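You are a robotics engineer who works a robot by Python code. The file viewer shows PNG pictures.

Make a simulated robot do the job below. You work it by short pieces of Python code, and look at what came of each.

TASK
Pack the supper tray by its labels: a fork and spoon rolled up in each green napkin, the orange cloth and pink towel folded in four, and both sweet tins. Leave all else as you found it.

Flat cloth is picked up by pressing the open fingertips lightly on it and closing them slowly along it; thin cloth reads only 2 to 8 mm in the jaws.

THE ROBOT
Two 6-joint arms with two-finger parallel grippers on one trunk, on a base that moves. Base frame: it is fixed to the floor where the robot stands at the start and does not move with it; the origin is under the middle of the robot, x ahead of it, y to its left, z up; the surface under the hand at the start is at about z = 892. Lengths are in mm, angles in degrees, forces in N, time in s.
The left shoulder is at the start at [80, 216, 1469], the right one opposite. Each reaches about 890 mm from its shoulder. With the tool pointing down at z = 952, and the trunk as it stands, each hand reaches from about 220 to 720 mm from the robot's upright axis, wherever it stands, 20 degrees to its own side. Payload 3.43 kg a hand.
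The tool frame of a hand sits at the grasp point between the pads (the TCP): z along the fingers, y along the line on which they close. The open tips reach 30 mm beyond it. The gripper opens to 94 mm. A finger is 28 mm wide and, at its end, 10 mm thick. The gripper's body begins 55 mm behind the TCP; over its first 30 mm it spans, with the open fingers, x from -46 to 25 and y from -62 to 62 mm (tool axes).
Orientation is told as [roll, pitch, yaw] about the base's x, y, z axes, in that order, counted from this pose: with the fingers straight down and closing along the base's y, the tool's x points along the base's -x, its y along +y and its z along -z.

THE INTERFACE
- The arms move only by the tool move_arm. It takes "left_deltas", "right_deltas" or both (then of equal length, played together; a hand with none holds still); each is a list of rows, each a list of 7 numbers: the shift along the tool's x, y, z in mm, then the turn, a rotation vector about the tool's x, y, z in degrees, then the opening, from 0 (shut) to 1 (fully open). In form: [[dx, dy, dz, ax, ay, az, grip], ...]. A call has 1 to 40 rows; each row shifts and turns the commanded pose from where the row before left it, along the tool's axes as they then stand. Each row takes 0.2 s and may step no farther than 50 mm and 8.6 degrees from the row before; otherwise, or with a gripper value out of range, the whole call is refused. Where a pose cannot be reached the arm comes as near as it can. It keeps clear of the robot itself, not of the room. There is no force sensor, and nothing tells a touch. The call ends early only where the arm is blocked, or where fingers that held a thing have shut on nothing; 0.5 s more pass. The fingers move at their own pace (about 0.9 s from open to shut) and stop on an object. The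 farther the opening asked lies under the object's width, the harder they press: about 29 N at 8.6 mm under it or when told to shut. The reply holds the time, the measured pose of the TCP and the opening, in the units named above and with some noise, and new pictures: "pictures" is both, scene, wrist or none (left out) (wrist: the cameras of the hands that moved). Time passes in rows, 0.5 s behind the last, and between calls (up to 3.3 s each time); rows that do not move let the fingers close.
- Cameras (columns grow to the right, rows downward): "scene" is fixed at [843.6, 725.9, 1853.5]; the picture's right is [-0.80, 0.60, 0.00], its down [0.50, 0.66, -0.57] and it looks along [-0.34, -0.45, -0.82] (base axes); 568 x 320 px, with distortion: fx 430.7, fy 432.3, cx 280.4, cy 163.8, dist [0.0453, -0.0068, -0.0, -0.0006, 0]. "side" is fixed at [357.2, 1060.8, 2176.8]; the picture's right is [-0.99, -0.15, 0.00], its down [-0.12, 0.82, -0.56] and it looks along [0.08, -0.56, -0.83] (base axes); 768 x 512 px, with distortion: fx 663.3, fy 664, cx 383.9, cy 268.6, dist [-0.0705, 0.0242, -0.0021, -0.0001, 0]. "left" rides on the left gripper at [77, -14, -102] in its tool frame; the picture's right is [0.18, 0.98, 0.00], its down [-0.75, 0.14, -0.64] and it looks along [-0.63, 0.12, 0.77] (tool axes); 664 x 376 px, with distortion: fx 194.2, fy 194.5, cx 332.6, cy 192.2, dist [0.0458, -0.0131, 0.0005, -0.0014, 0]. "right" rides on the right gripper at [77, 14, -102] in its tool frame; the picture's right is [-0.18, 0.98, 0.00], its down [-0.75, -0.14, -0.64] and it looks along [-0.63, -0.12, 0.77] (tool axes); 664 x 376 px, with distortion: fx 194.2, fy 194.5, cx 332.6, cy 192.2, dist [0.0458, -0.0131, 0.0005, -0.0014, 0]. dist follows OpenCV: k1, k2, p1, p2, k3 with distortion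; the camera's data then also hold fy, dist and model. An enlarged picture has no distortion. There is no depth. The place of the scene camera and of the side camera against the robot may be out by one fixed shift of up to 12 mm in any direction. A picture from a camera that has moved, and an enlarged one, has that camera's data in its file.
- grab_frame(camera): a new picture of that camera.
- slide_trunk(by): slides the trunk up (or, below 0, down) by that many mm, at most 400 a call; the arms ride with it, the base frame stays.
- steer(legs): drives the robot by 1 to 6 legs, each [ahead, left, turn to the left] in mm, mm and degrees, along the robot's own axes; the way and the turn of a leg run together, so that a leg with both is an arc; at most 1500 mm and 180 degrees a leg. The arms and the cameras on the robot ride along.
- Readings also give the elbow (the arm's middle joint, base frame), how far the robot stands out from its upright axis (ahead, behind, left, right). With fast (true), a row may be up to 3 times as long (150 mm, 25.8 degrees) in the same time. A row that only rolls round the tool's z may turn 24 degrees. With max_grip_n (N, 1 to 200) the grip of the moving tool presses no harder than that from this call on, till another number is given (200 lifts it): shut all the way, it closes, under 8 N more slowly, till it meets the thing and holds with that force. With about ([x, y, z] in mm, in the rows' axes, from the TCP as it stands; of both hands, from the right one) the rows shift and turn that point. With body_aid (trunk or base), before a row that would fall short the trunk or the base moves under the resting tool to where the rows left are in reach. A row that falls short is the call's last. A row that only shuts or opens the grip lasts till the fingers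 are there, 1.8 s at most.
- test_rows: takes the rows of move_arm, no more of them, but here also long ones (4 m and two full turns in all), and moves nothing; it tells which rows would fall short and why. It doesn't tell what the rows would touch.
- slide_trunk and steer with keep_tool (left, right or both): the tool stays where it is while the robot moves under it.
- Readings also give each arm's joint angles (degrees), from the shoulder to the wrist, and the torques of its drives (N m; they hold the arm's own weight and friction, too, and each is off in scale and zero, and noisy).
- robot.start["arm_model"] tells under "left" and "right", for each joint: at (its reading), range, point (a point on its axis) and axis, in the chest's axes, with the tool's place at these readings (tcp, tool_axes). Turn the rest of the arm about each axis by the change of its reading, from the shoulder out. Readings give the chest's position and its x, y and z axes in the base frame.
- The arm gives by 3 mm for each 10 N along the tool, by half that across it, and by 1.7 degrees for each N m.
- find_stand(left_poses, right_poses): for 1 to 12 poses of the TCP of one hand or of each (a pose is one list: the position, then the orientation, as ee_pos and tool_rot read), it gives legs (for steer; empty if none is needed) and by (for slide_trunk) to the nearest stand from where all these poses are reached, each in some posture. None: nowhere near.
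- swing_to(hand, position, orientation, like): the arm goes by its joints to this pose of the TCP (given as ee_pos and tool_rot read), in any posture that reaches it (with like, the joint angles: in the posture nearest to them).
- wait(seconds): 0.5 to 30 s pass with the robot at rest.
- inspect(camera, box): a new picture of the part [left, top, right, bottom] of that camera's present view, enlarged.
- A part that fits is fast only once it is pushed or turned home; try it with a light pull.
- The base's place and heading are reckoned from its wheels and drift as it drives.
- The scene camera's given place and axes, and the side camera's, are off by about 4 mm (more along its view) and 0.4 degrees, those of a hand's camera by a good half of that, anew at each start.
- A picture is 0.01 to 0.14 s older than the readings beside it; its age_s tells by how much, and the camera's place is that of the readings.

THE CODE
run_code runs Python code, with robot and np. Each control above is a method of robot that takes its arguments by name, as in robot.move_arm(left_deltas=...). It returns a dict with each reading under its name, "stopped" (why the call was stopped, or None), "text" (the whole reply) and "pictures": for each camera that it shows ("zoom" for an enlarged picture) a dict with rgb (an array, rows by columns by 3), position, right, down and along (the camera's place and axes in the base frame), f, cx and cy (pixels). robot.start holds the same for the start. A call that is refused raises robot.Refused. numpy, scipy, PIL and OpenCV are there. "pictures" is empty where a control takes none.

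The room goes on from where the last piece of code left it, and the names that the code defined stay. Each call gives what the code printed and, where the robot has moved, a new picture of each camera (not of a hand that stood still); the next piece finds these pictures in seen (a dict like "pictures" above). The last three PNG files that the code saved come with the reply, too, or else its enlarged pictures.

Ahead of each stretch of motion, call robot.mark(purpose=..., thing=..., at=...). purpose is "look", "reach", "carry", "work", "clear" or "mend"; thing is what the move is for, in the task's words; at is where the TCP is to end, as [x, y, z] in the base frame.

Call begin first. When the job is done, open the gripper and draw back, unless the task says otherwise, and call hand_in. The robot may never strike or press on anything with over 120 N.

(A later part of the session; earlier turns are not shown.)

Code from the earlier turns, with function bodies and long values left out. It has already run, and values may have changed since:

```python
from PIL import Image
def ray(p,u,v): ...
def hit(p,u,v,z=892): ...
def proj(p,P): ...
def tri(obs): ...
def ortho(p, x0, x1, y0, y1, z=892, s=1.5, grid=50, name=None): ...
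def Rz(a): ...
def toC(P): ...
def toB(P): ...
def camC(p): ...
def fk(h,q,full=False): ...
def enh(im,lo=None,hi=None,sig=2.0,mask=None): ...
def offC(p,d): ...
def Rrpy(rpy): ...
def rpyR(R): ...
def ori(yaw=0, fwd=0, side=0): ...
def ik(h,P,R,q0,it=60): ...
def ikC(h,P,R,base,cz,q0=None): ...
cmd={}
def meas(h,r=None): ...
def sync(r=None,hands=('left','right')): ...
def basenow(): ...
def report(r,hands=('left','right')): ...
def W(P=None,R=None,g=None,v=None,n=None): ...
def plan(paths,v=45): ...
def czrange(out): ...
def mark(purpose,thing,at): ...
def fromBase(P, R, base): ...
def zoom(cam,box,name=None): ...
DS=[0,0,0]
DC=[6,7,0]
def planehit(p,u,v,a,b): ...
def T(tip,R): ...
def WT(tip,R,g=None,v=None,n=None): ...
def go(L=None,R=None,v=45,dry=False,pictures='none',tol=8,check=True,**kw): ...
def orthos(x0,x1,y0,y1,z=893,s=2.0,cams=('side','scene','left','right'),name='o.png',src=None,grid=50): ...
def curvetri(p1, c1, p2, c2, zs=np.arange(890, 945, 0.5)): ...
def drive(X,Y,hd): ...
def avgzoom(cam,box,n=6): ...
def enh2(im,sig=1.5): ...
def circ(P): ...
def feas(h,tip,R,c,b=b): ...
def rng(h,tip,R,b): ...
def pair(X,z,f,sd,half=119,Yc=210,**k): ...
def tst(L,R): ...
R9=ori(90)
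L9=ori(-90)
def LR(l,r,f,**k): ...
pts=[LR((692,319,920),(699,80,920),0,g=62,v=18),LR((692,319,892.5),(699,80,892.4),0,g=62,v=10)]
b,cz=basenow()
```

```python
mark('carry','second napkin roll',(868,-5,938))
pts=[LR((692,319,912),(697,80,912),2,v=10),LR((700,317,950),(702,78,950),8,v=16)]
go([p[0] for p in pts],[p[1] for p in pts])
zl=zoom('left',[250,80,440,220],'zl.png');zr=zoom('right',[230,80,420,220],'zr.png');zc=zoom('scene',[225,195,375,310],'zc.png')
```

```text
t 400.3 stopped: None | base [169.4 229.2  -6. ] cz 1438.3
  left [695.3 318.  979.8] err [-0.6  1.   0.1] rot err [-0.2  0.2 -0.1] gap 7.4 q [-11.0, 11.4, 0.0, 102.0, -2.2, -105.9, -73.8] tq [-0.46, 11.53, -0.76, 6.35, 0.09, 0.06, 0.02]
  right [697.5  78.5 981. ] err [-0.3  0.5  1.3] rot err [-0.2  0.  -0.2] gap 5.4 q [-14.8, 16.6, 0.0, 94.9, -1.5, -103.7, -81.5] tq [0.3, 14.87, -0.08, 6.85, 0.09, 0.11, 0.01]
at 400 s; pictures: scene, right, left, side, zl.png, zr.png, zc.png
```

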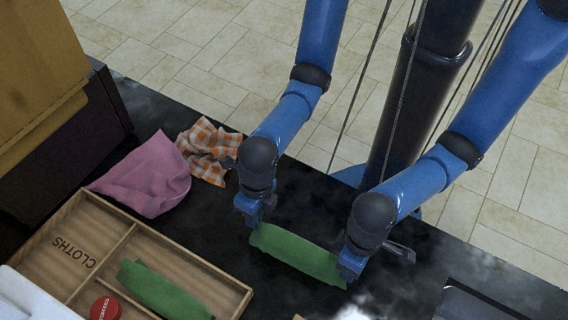

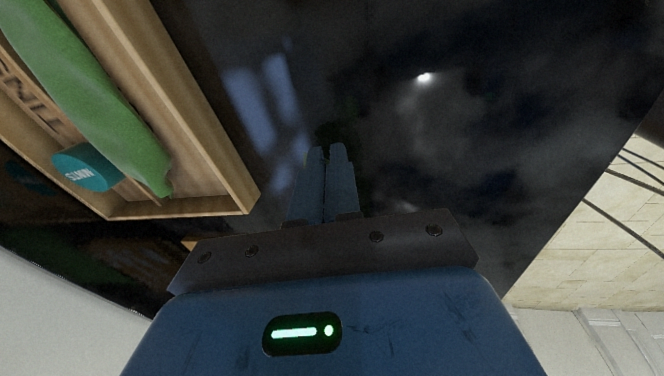

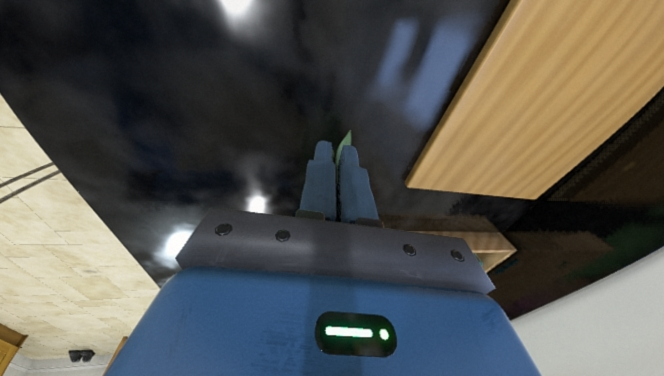

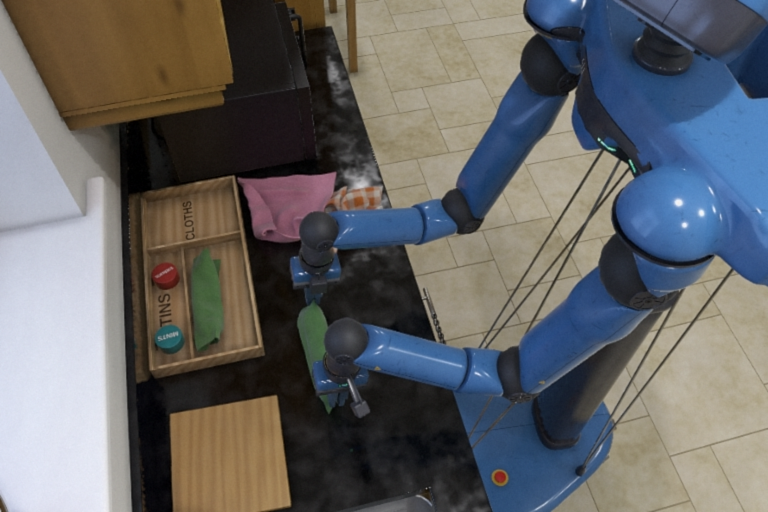

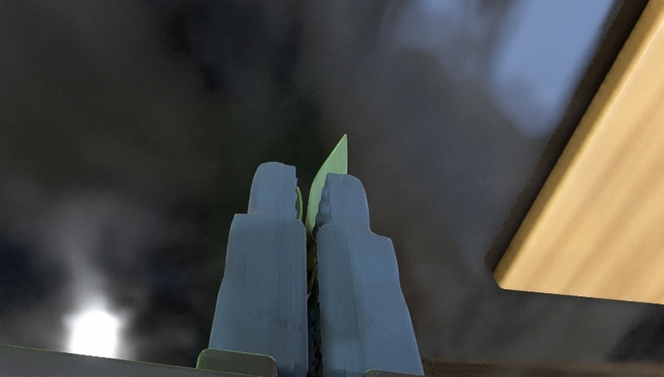

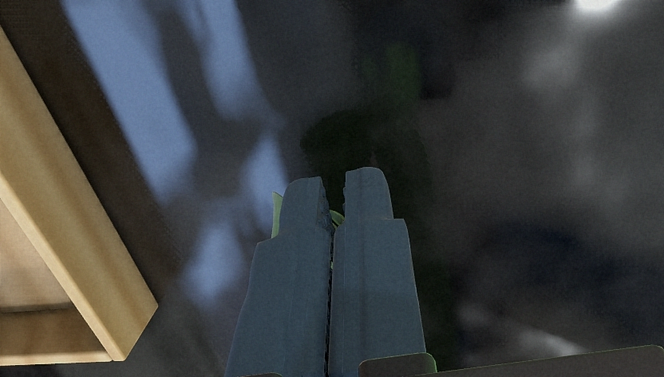

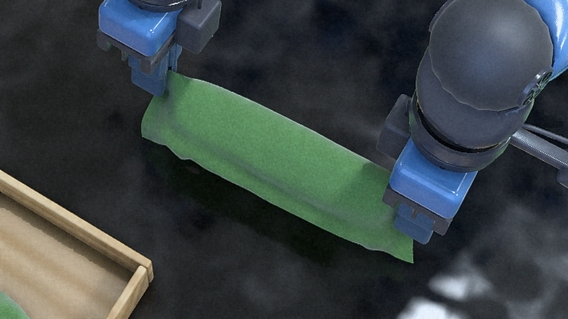

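```python
zs=zoom('side',[280,290,360,425],'zs.png')
pl=camC(zl);pr=camC(zr);pc=offC(zc,DC);ps=offC(zs,DS)
print('L corner',tri([(pl,346,135),(pc,413,263)]))
print('R corner',tri([(pr,274,192),(pc,141,137)]))
orthos(660,770,50,360,935,3.4,cams=('side','scene'),grid=20,name='o7b.png')
Image.open('o7b.png').save('o10.png')
```

```text
L corner (array([719. , 328.3, 912.3]), [0.2, 0.2])
R corner (array([739.2,  86.7, 912.5]), [1.5, 1.5])
at 400 s; pictures: zs.png
```

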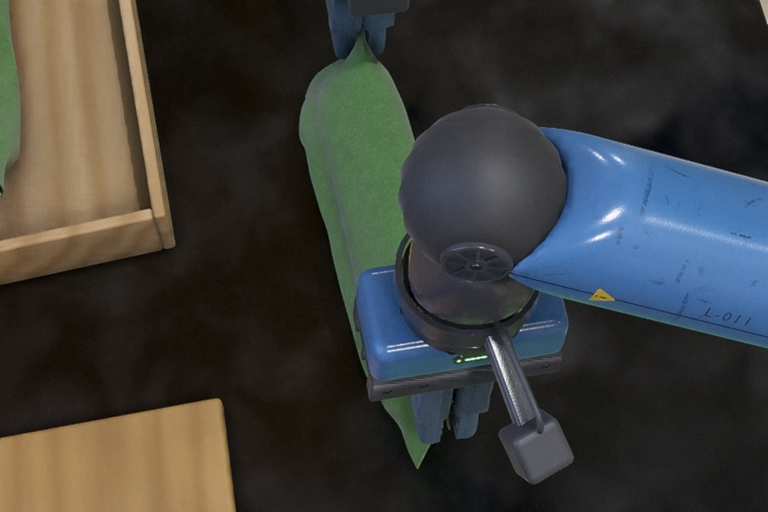

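```python
mark('work','second napkin roll',(758,197,925))
pts=[LR((698,317,931),(697,78,931),2,v=10),LR((716,317,920),(715,78,920),-2,v=12),LR((738,317,908),(737,78,908),-5,v=12),LR((757,317,897),(756,78,897),-4,v=11)]
L=[p[0] for p in pts];R=[p[1] for p in pts]
print(tst(L,R));go(L,R)
orthos(690,830,50,360,903,3.4,cams=('side','scene'),grid=20,name='o7.png');Image.open('o7.png').save('o11.png')
zl=zoom('left',[250,80,440,220],'zl.png');zr=zoom('right',[230,80,420,220],'zr.png')
```

```text
every row is in reach
t 402.7 stopped: None | base [169.4 229.3  -6. ] cz 1438.4
  left [758.4 317.2 928.1] err [-0.7  0.2  1.2] rot err [-0.2  0.1 -0.1] gap 7.4 q [-7.6, 26.8, 0.0, 70.0, 1.2, -100.8, -76.3] tq [0.19, 14.52, -1.37, 5.72, 0.0, 0.05, 0.0]
  right [758.2  77.9 928.8] err [ 0.1 -0.1  1.9] rot err [ 0.1  0.2 -0.2] gap 5.4 q [-13.0, 33.8, 0.0, 58.5, 0.6, -96.4, -82.8] tq [0.51, 18.19, -0.23, 6.99, -0.1, -0.09, 0.03]
at 403 s; pictures: scene, right, left, side, zl.png, zr.png
```

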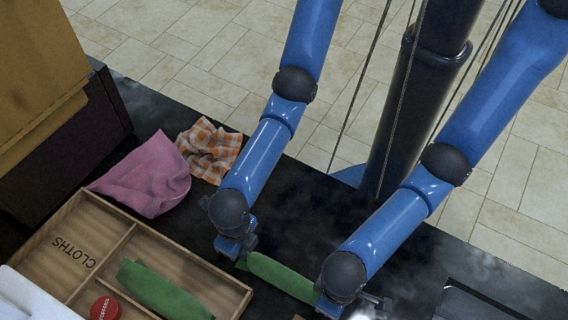

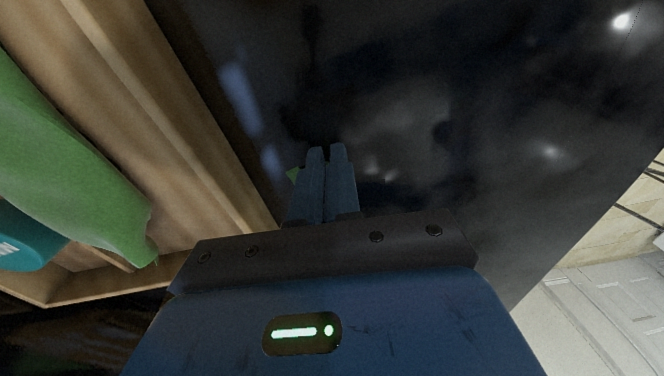

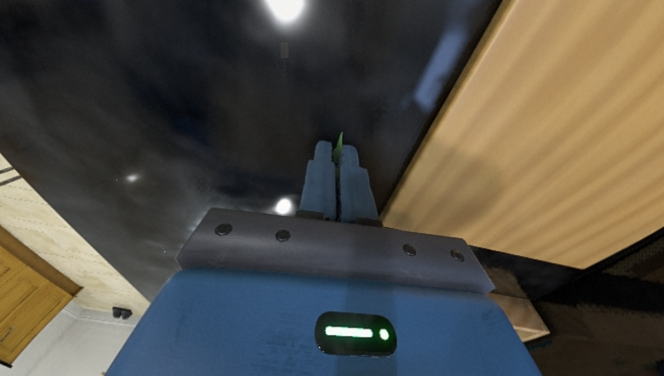

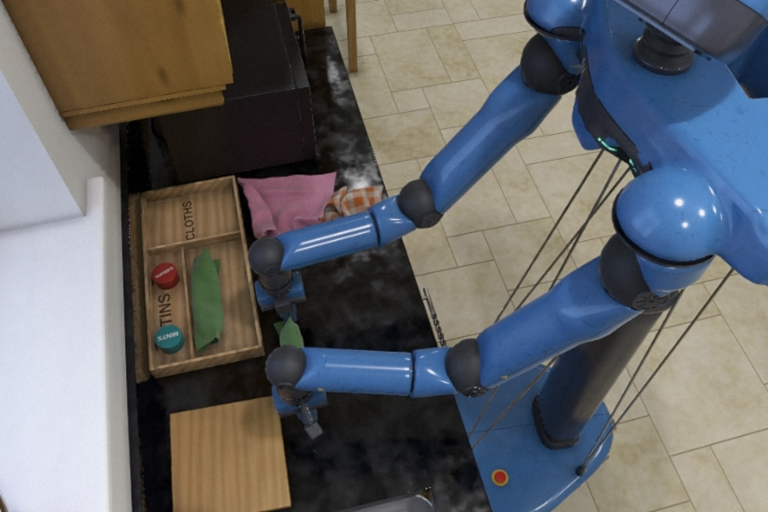

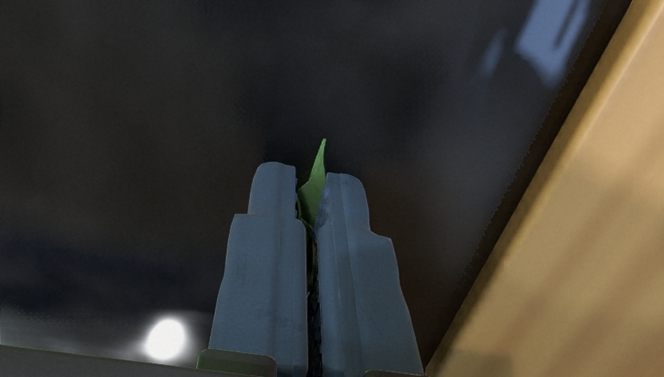

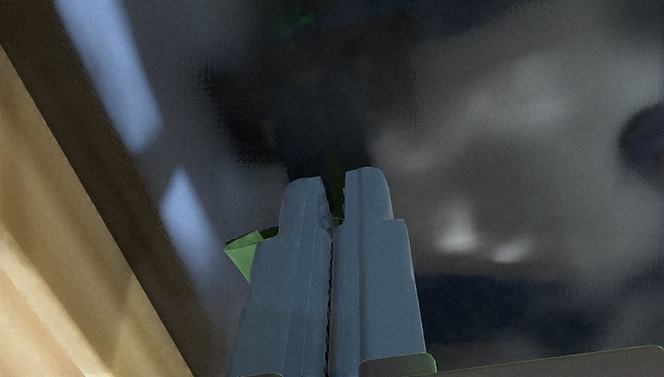

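View /workdir/runs/start0/o11.png

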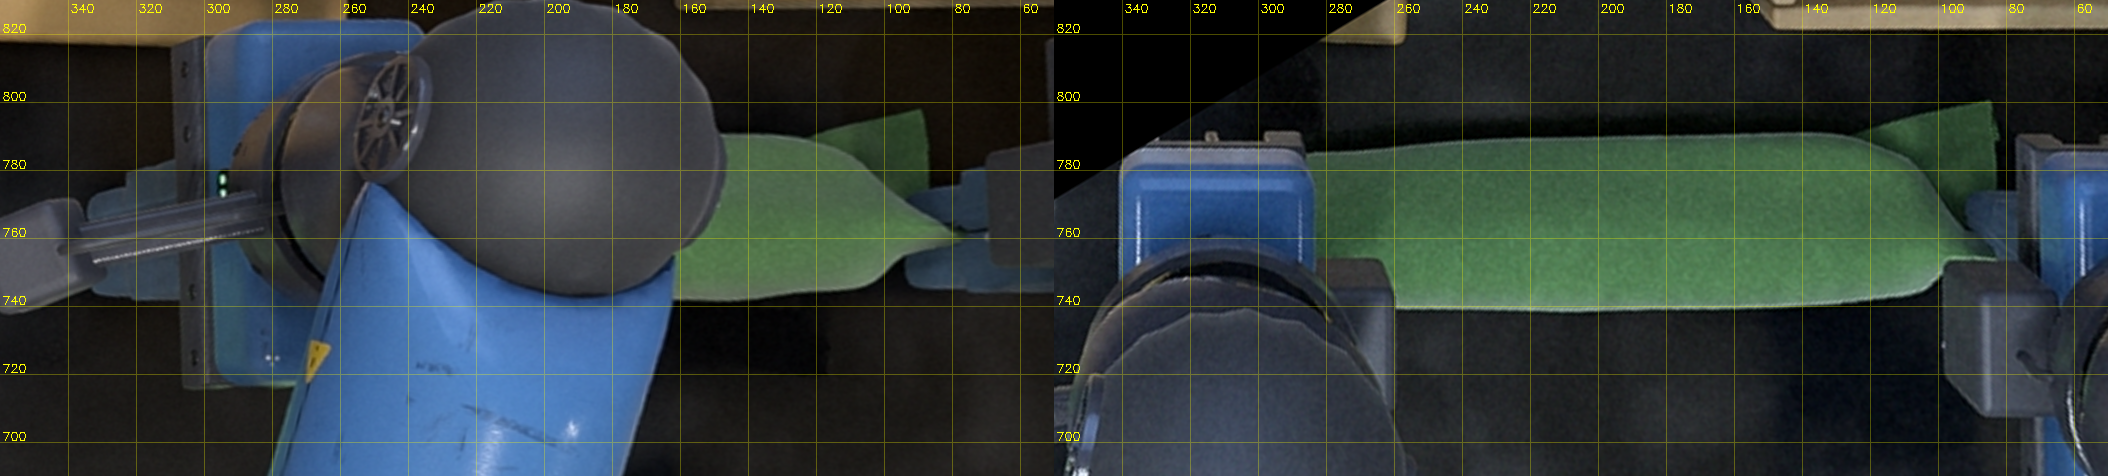

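```python
zoom('scene',[225,235,335,318],'zc.png');zoom('side',[262,305,322,355],'zs.png')
```

```text
at 403 s; pictures: zc.png, zs.png
```

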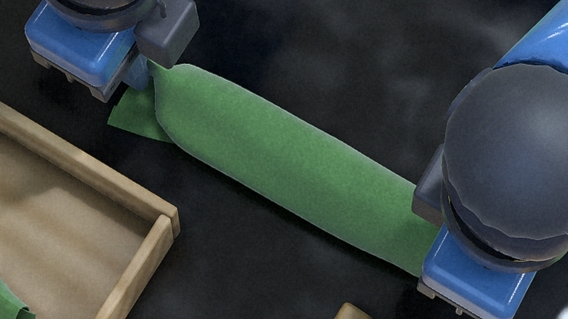

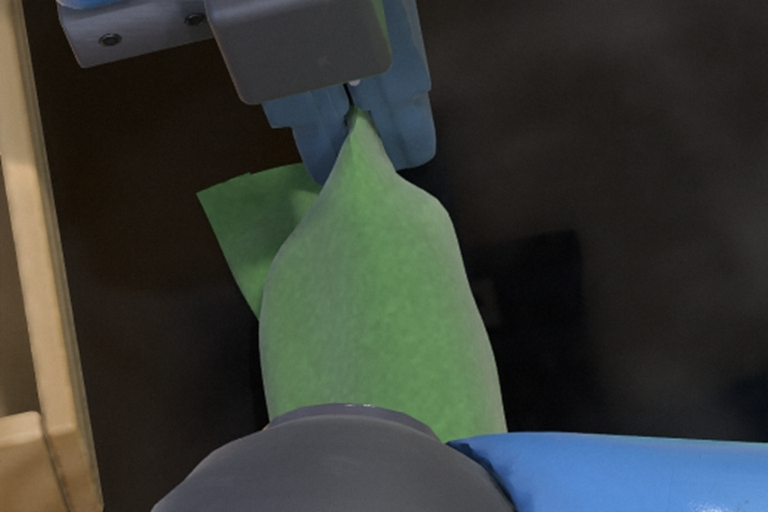

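```python
L=[WT((759,318,898),L9,26,n=2),WT((760,319,897),L9,46,n=2),WT((760,319,892.5),L9,46,n=2)]
R=[WT((764,80,899),R9,34,n=2),WT((772,81,899),R9,66,n=2),WT((772,81,892.4),R9,66,n=2)]
go(L,R,max_grip_n=25)
zoom('left',[250,80,440,220],'zl0.png');zoom('right',[230,80,420,220],'zr0.png');zoom('scene',[225,235,335,318],'zc.png')
```

```text
t 404.2 stopped: None | base [169.4 229.3  -6. ] cz 1438.3
  left [759.5 319.6 923.1] err [-0.5  0.6  0.6] rot err [-0.2 -0.1 -0.1] gap 46.1 q [-7.7, 24.2, 0.0, 73.4, 0.2, -97.5, -76.3] tq [0.39, 14.26, -1.09, 6.41, 0.04, -0.04, -0.14]
  right [772.9  81.4 923.7] err [0.9 0.4 1.3] rot err [ 0.   0.2 -0.2] gap 65.9 q [-13.4, 34.0, 0.0, 57.3, 0.0, -91.5, -82.4] tq [0.12, 17.73, -0.18, 6.61, -0.02, -0.13, 0.01]
at 404 s; pictures: scene, right, left, side, zl0.png, zr0.png, zc.png
```

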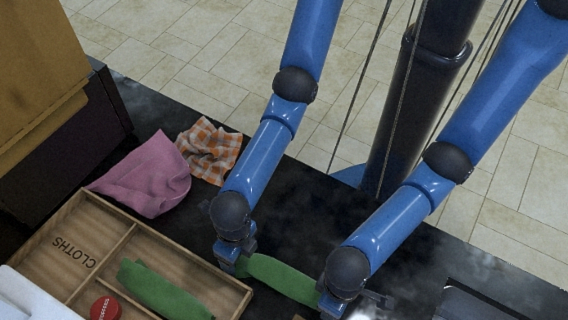

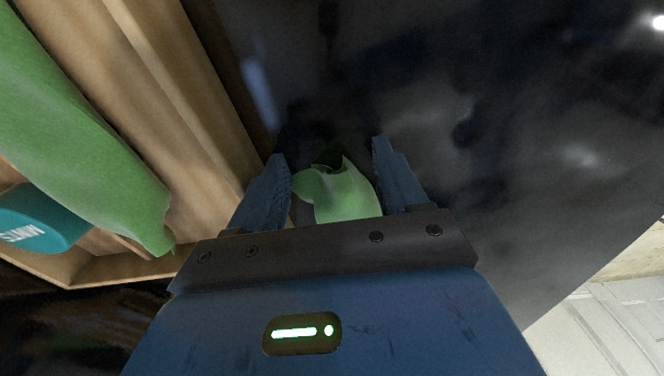

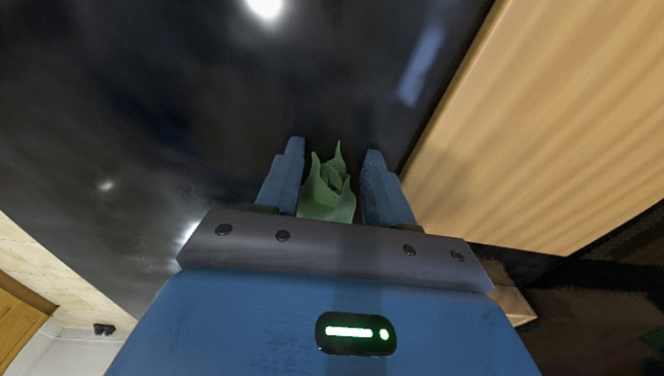

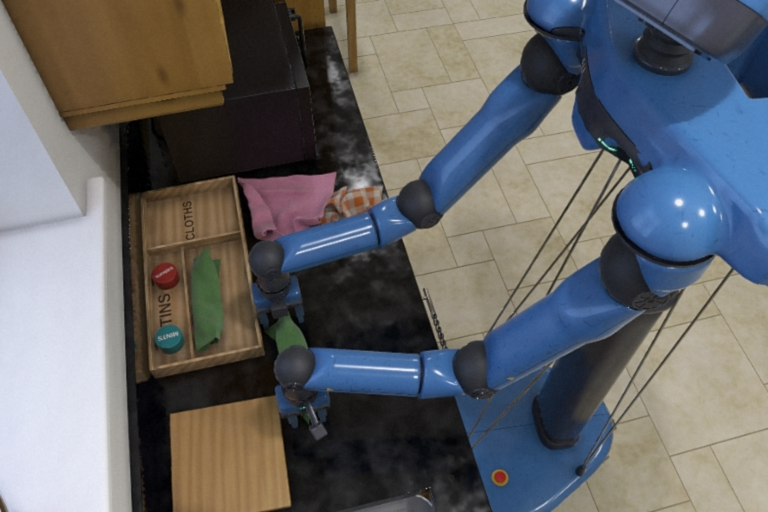

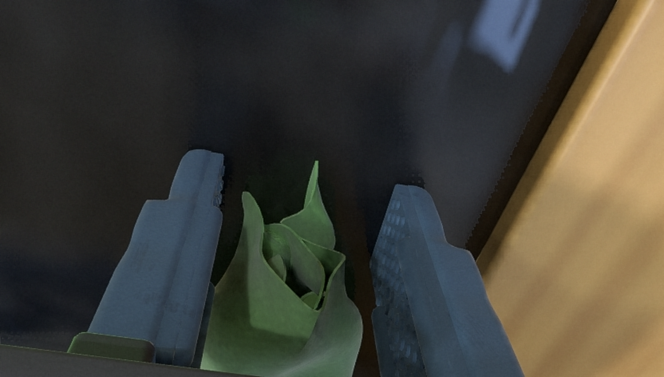

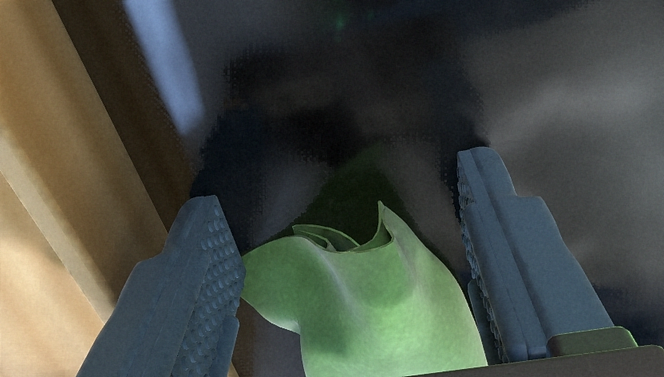

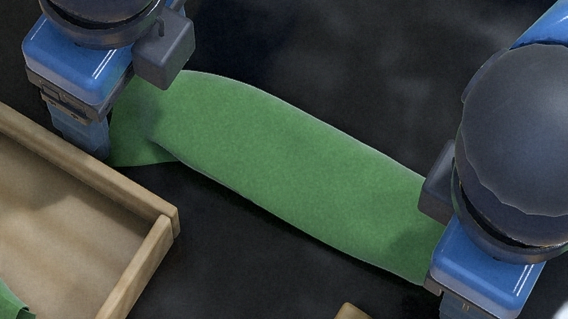

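```python
go([W(g=30,n=2),W(g=12,n=2),W(g=0,n=1)],[WT((769,83,892.4),R9,44,n=2),WT((765,83,892.4),R9,20,n=2),W(g=0,n=1)],max_grip_n=18)
mark('carry','second napkin roll',(868,-5,938))
pts=[LR((760,319,912),(764,82,912),3,v=10),LR((762,319,945),(763,82,945),8,v=18),LR((770,319,980),(770,82,980),12,v=22)]
go([p[0] for p in pts],[p[1] for p in pts])
zl=zoom('left',[250,80,440,220],'zl.png');zr=zoom('right',[230,80,420,220],'zr.png');zc=zoom('scene',[205,215,345,318],'zc.png')
```

```text
t 407.7 stopped: None | base [169.4 229.2  -6. ] cz 1438.3
  left [759.3 319.3 922.7] err [-0.7  0.3  0.2] rot err [-0.2  0.  -0.1] gap 7.4 q [-7.8, 24.3, 0.0, 73.1, 0.2, -97.5, -76.3] tq [-0.54, 13.99, -1.25, 5.87, 0.29, 0.0, -0.08]
  right [764.7  83.2 924. ] err [-0.3  0.2  1.6] rot err [-0.2  0.2 -0.3] gap 7.0 q [-13.8, 32.4, 0.0, 60.1, -0.2, -92.8, -81.9] tq [-0.51, 17.37, -0.06, 6.82, 0.3, -0.1, -0.03]
t 409.5 stopped: None | base [169.4 229.2  -6. ] cz 1438.3
  left [ 763.5  319.6 1009.6] err [-0.2  0.6  0.3] rot err [-0.1  0.3 -0.2] gap 7.4 q [-8.8, 20.6, 0.0, 94.1, -2.9, -103.2, -76.2] tq [0.25, 14.41, -1.03, 6.15, 0.0, 0.23, -0.12]
  right [ 763.9   82.4 1010.5] err [0.1 0.4 1.2] rot err [-0.   0.1  0. ] gap 7.0 q [-14.2, 25.9, 0.0, 85.7, -1.7, -99.9, -82.3] tq [0.33, 17.53, -0.1, 6.96, 0.03, 0.32, -0.02]
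at 410 s; pictures: scene, right, left, side, zl.png, zr.png, zc.png
```

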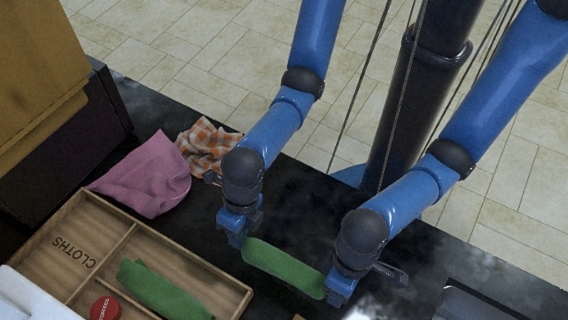

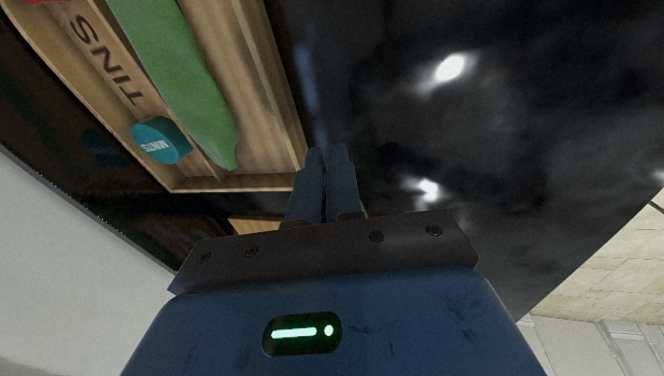

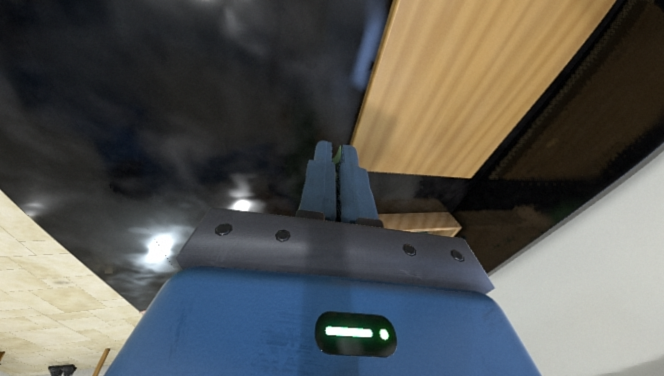

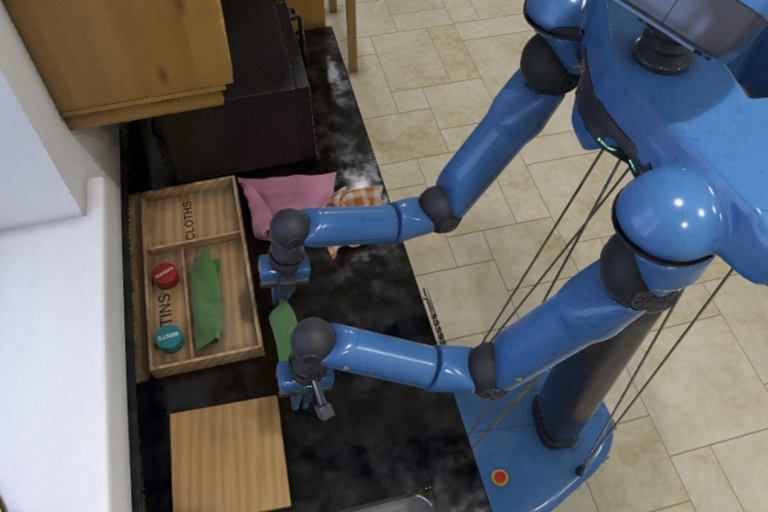

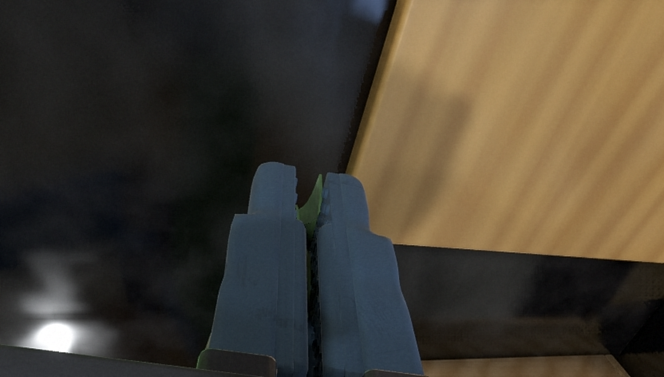

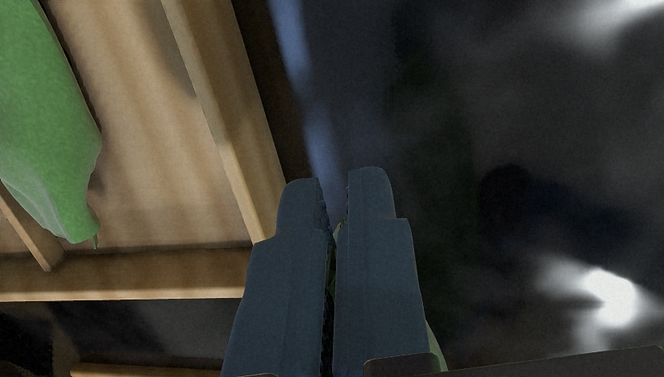

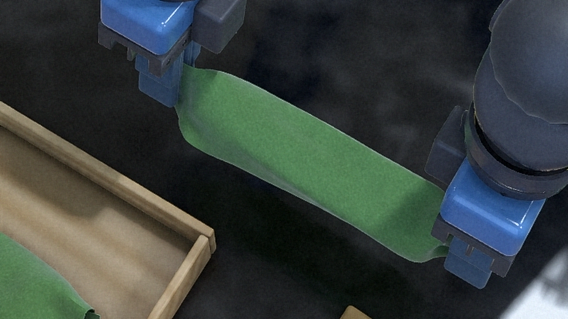

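```python
r=drive(169.5,22,-6.0);cmd['left'][2]=cmd['right'][2]=0
b,cz=basenow()
for f in (8,12,16,20):
  for h,Y,s in (('left',112,-1),('right',-125,1)):
    print(f,h,[rng(h,(X,Y,z),ori(90*s,f),b) for X,z in ((820,950),(868,945),(868,905))])
orthos(720,1000,-190,180,930,2.6,cams=('side','scene','left','right'),grid=20,name='o12.png')
```

```text
t 421.7 stopped: None | base [168.5  26.6  -6.1] cz 1438.3
  left [ 764.5  113.6 1009.3] err [0. 0. 0.] rot err [0. 0. 0.] gap 7.2 q [-8.8, 20.6, 0.0, 94.0, -2.9, -103.2, -76.2] tq [0.28, 13.78, -1.16, 6.27, 0.03, 0.17, -0.07]
  right [ 765.6 -123.6 1010. ] err [0. 0. 0.] rot err [0. 0. 0.] gap 7.0 q [-14.2, 25.9, 0.0, 85.7, -1.6, -99.8, -82.3] tq [0.13, 17.28, -0.16, 7.22, -0.08, 0.22, 0.01]
8 left [(1320, 1510), (1260, 1510), (1220, 1500)]
8 right [(1280, 1510), (1200, 1470), (1160, 1430)]
12 left [(1300, 1510), (1240, 1510), (1200, 1510)]
12 right [(1260, 1510), (1190, 1500), (1160, 1460)]
16 left [(1280, 1510), (1230, 1510), (1190, 1510)]
16 right [(1240, 1510), (1170, 1510), (1160, 1480)]
20 left [(1260, 1510), (1210, 1510), (1170, 1510)]
20 right [(1220, 1510), (1160, 1510), (1160, 1500)]
at 426 s; pictures: scene, right, left, side, o12.png
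```

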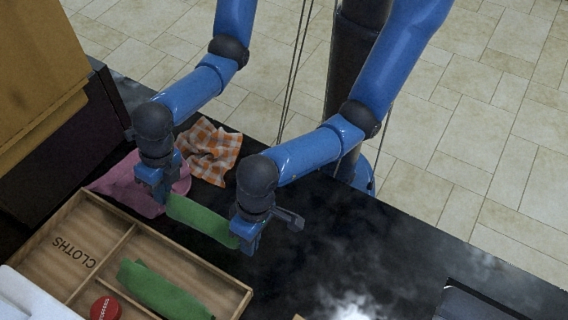

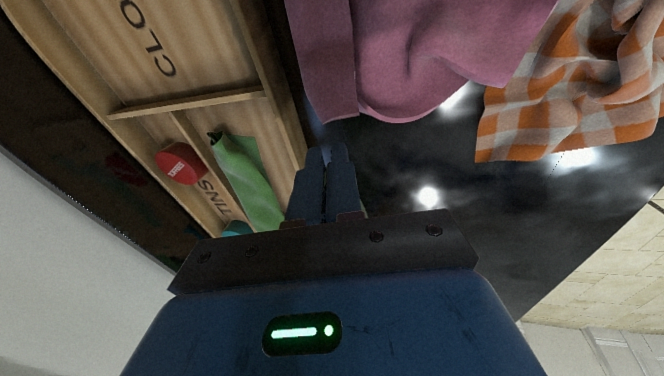

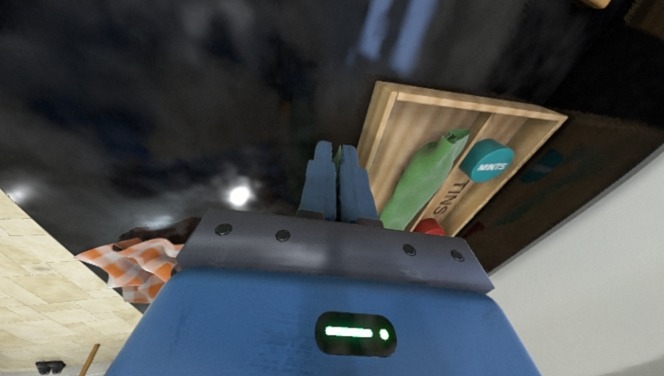

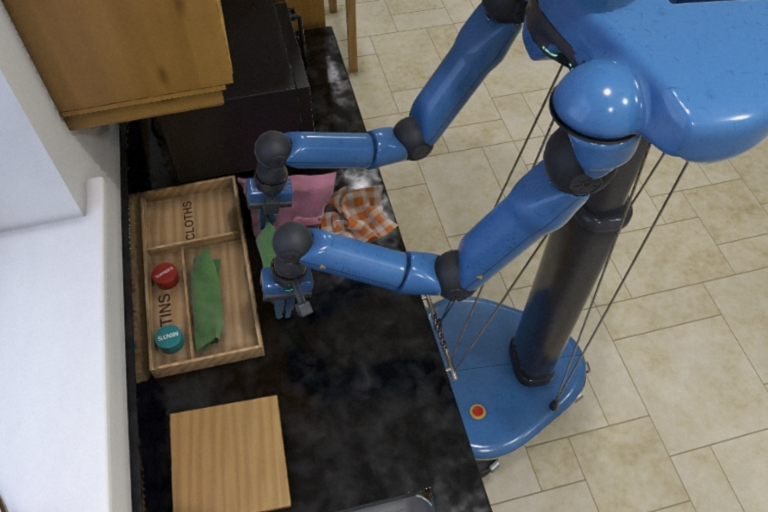

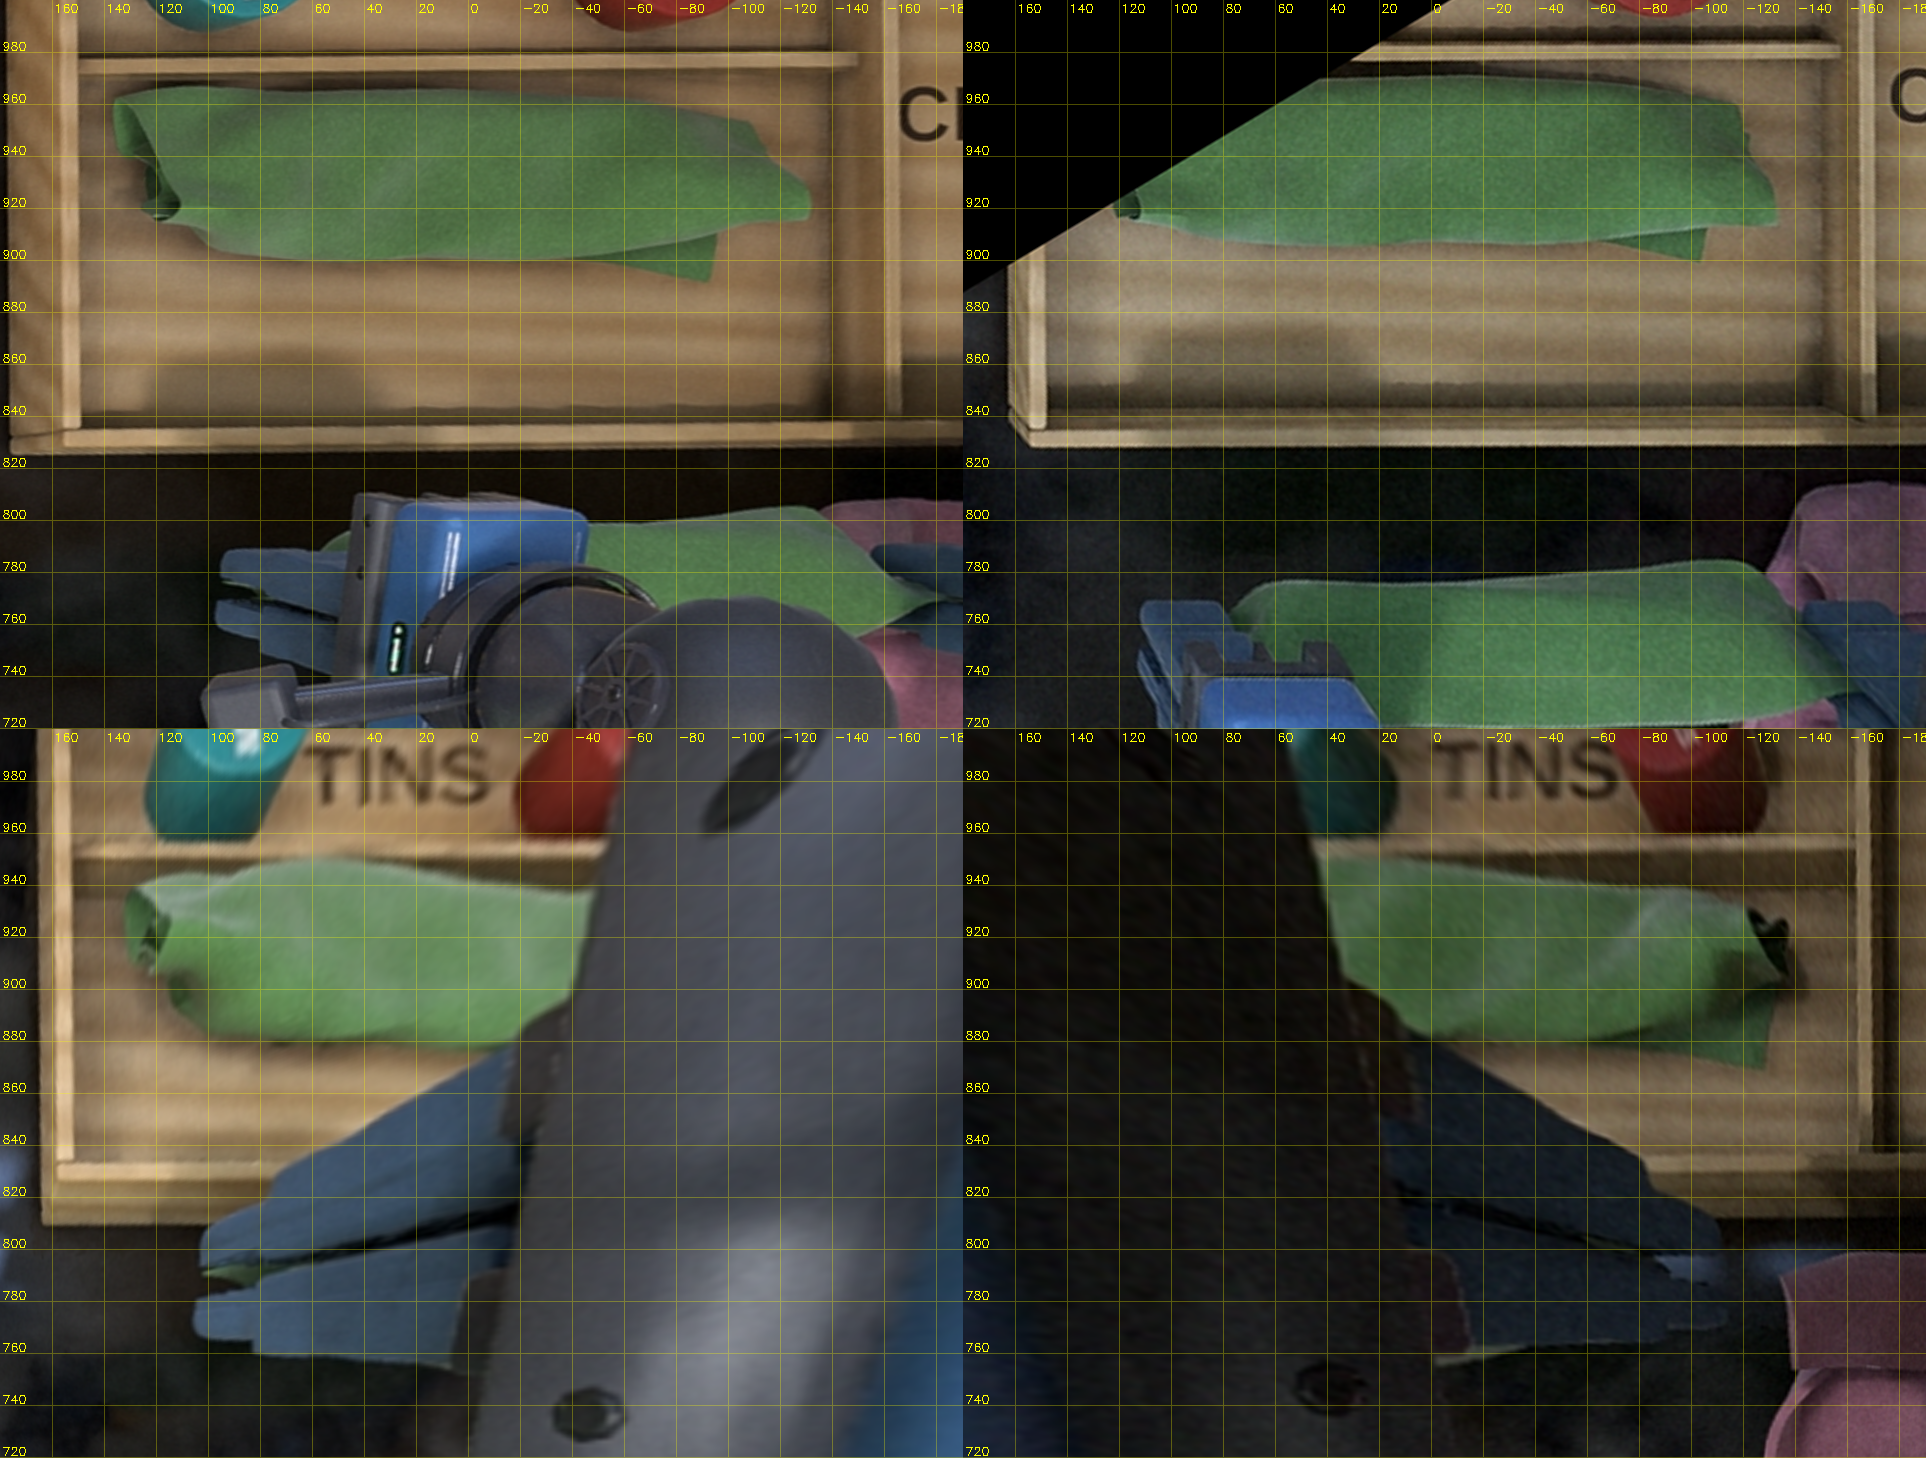

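```python
yl,yr=112.5,-124.5
def LRx(X,z,f,**k): return LR((X,yl,z),(X,yr,z),f,**k)
pts=[LRx(800,963,12,v=18),LRx(835,948,12,v=16),LRx(860,941,12,v=14),LRx(866,923,12,v=11),LRx(870,907,12,v=9)]
L=[p[0] for p in pts];R=[p[1] for p in pts]
print(tst(L,R));go(L,R,tol=10)
orthos(810,1000,-190,180,912,3,cams=('side','scene'),grid=20,name='o13.png')
zl=zoom('left',[250,60,460,220],'zl.png');zr=zoom('right',[200,60,420,220],'zr.png')
```

```text
every row is in reach
t 429.1 stopped: None | base [168.5  26.7  -6.1] cz 1438.3
  left [863.4 112.7 937. ] err [-0.4  0.2  0.7] rot err [ 0.1 -0.  -0. ] gap 7.2 q [-6.5, 36.0, 0.0, 55.4, -2.7, -79.7, -77.4] tq [0.36, 17.14, -1.12, 6.7, 0.03, 0.17, -0.1]
  right [ 862.9 -124.6  936.3] err [-0.8 -0.1 -0. ] rot err [0.1 0.2 0.2] gap 7.0 q [-12.8, 46.2, 0.0, 36.6, -1.4, -71.0, -83.0] tq [-0.02, 22.45, -0.13, 7.05, -0.1, 0.29, 0.04]
at 431 s; pictures: scene, right, left, side, zl.png, zr.png
```

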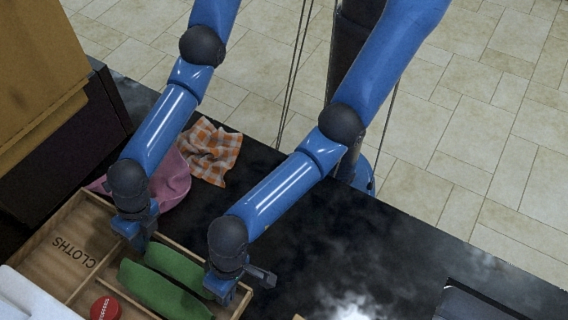

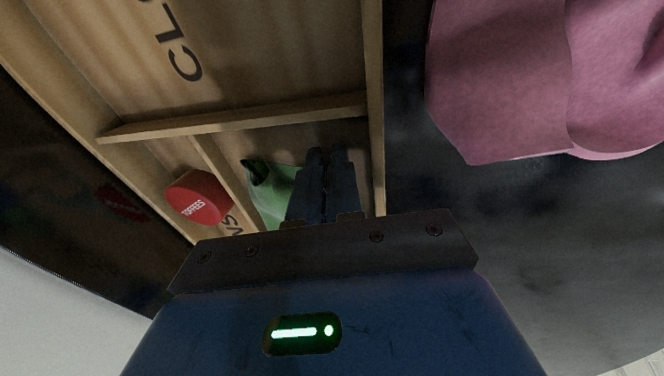

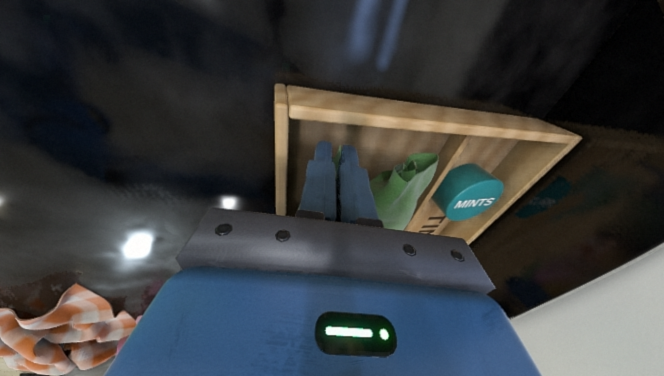

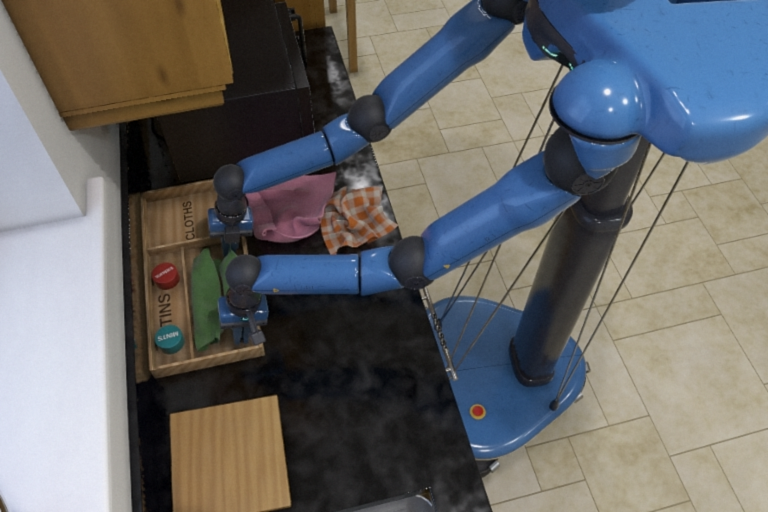

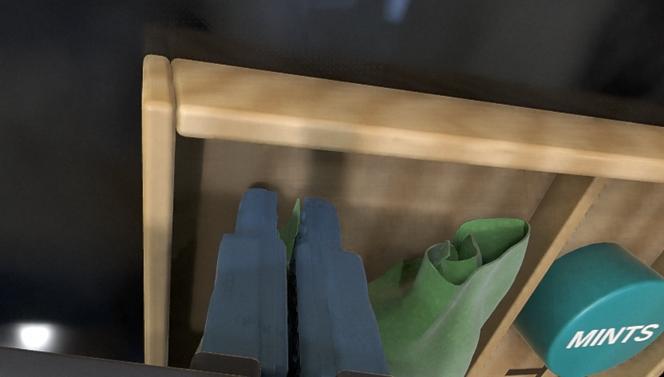

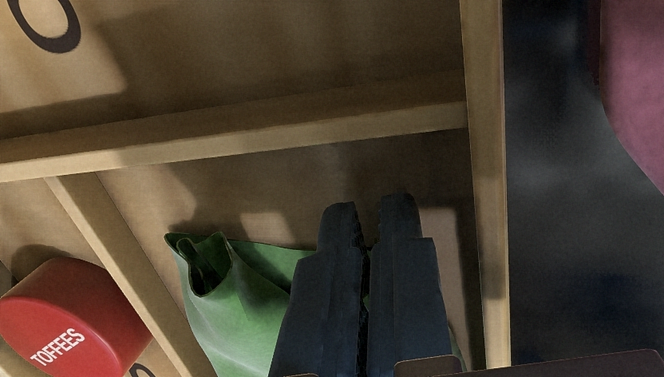

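View /workdir/runs/start0/o13.png

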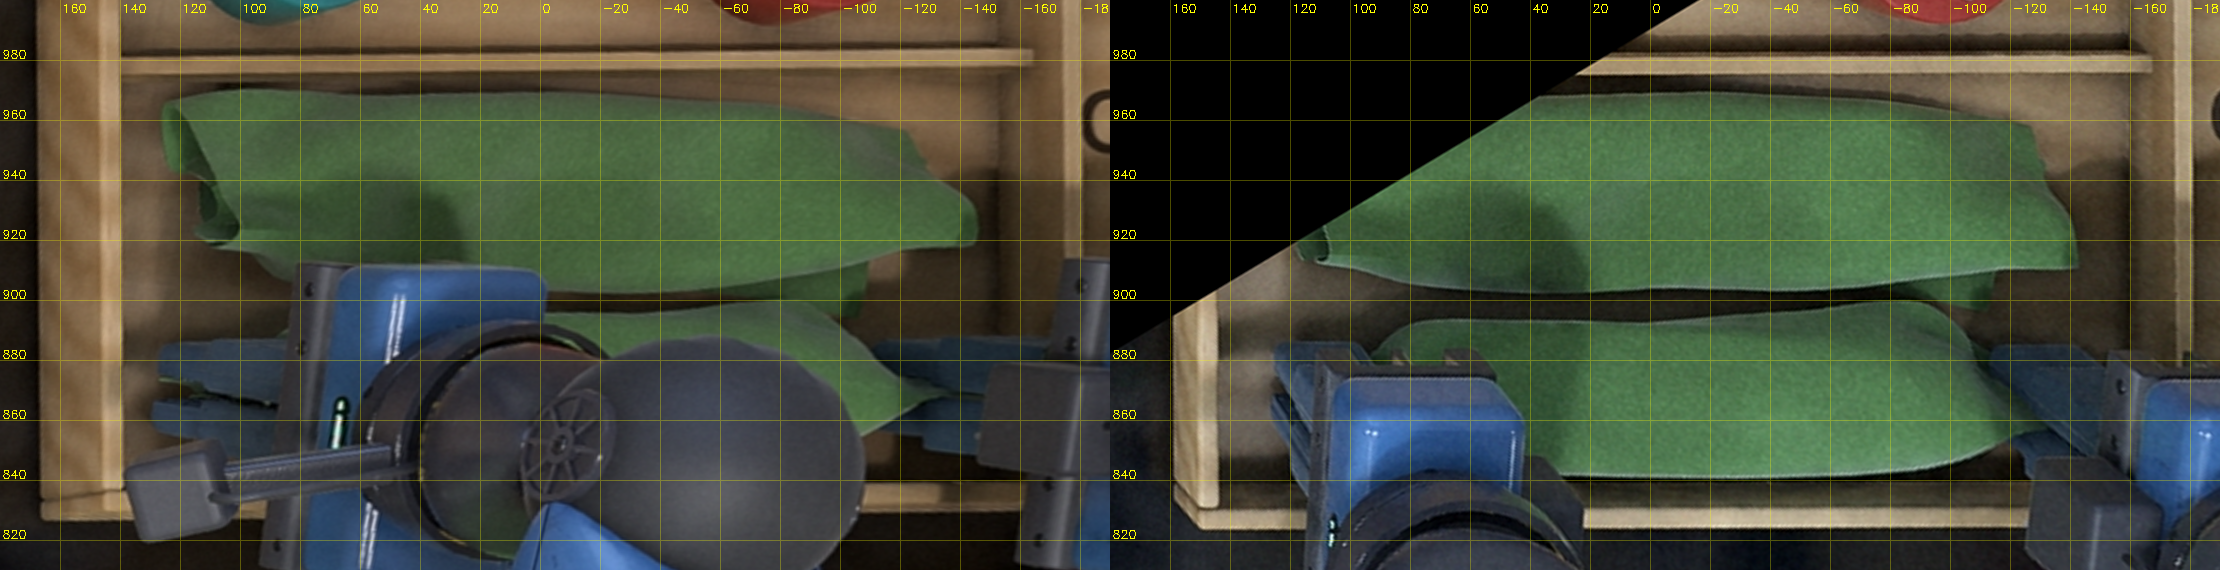

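```python
pts=[LRx(872,903.5,12,n=2)]
go([p[0] for p in pts],[p[1] for p in pts])
mark('clear','second napkin roll',(820,0,1020))
pts=[LRx(873,904.5,12,g=20,n=1),LR((872,121,915),(872,-132,915),12,g=20,v=9),LR((866,124,955),(866,-134,955),12,g=22,v=20),LR((820,95,995),(820,-150,995),12,g=30,v=30)]
go([p[0] for p in pts],[p[1] for p in pts])
orthos(810,1070,-190,180,912,3,cams=('side','scene'),grid=20,name='o13.png');Image.open('o13.png').save('o14.png')
zl=zoom('left',[300,60,560,240],'zl.png');zr=zoom('right',[120,60,380,250],'zr.png')
```

```text
t 434.7 stopped: None | base [168.4  26.7  -6.1] cz 1438.3
  left [865.5 112.3 933.7] err [-0.3 -0.2  0.9] rot err [ 0.1 -0.1 -0. ] gap 7.2 q [-6.5, 36.6, 0.0, 53.7, -2.7, -78.6, -77.4] tq [0.18, 17.19, -0.83, 6.66, 0.05, 0.24, -0.1]
  right [ 865.4 -124.4  932.9] err [-0.4  0.1  0.1] rot err [0.1 0.2 0.2] gap 7.0 q [-12.8, 47.5, 0.0, 33.4, -1.4, -69.1, -82.9] tq [-0.31, 21.51, 0.08, 7.15, -0.06, 0.18, 0.02]
t 437.8 stopped: None | base [168.4  26.7  -6.1] cz 1438.3
  left [ 813.3   94.6 1025.8] err [-0.5 -0.4  1.5] rot err [ 0.  -0.2  0.1] gap 30.2 q [-9.6, 29.2, 0.0, 83.2, -3.3, -100.5, -75.4] tq [0.66, 15.28, -1.25, 6.45, 0.04, 0.07, -0.15]
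  right [ 812.1 -150.9 1025. ] err [-1.7 -0.9  0.7] rot err [ 0.1 -0.1  0.2] gap 30.1 q [-10.7, 33.6, 0.0, 75.5, -0.9, -97.0, -85.6] tq [0.45, 18.65, -0.17, 7.28, -0.04, 0.18, 0.0]
at 438 s; pictures: scene, right, left, side, zl.png, zr.png
```

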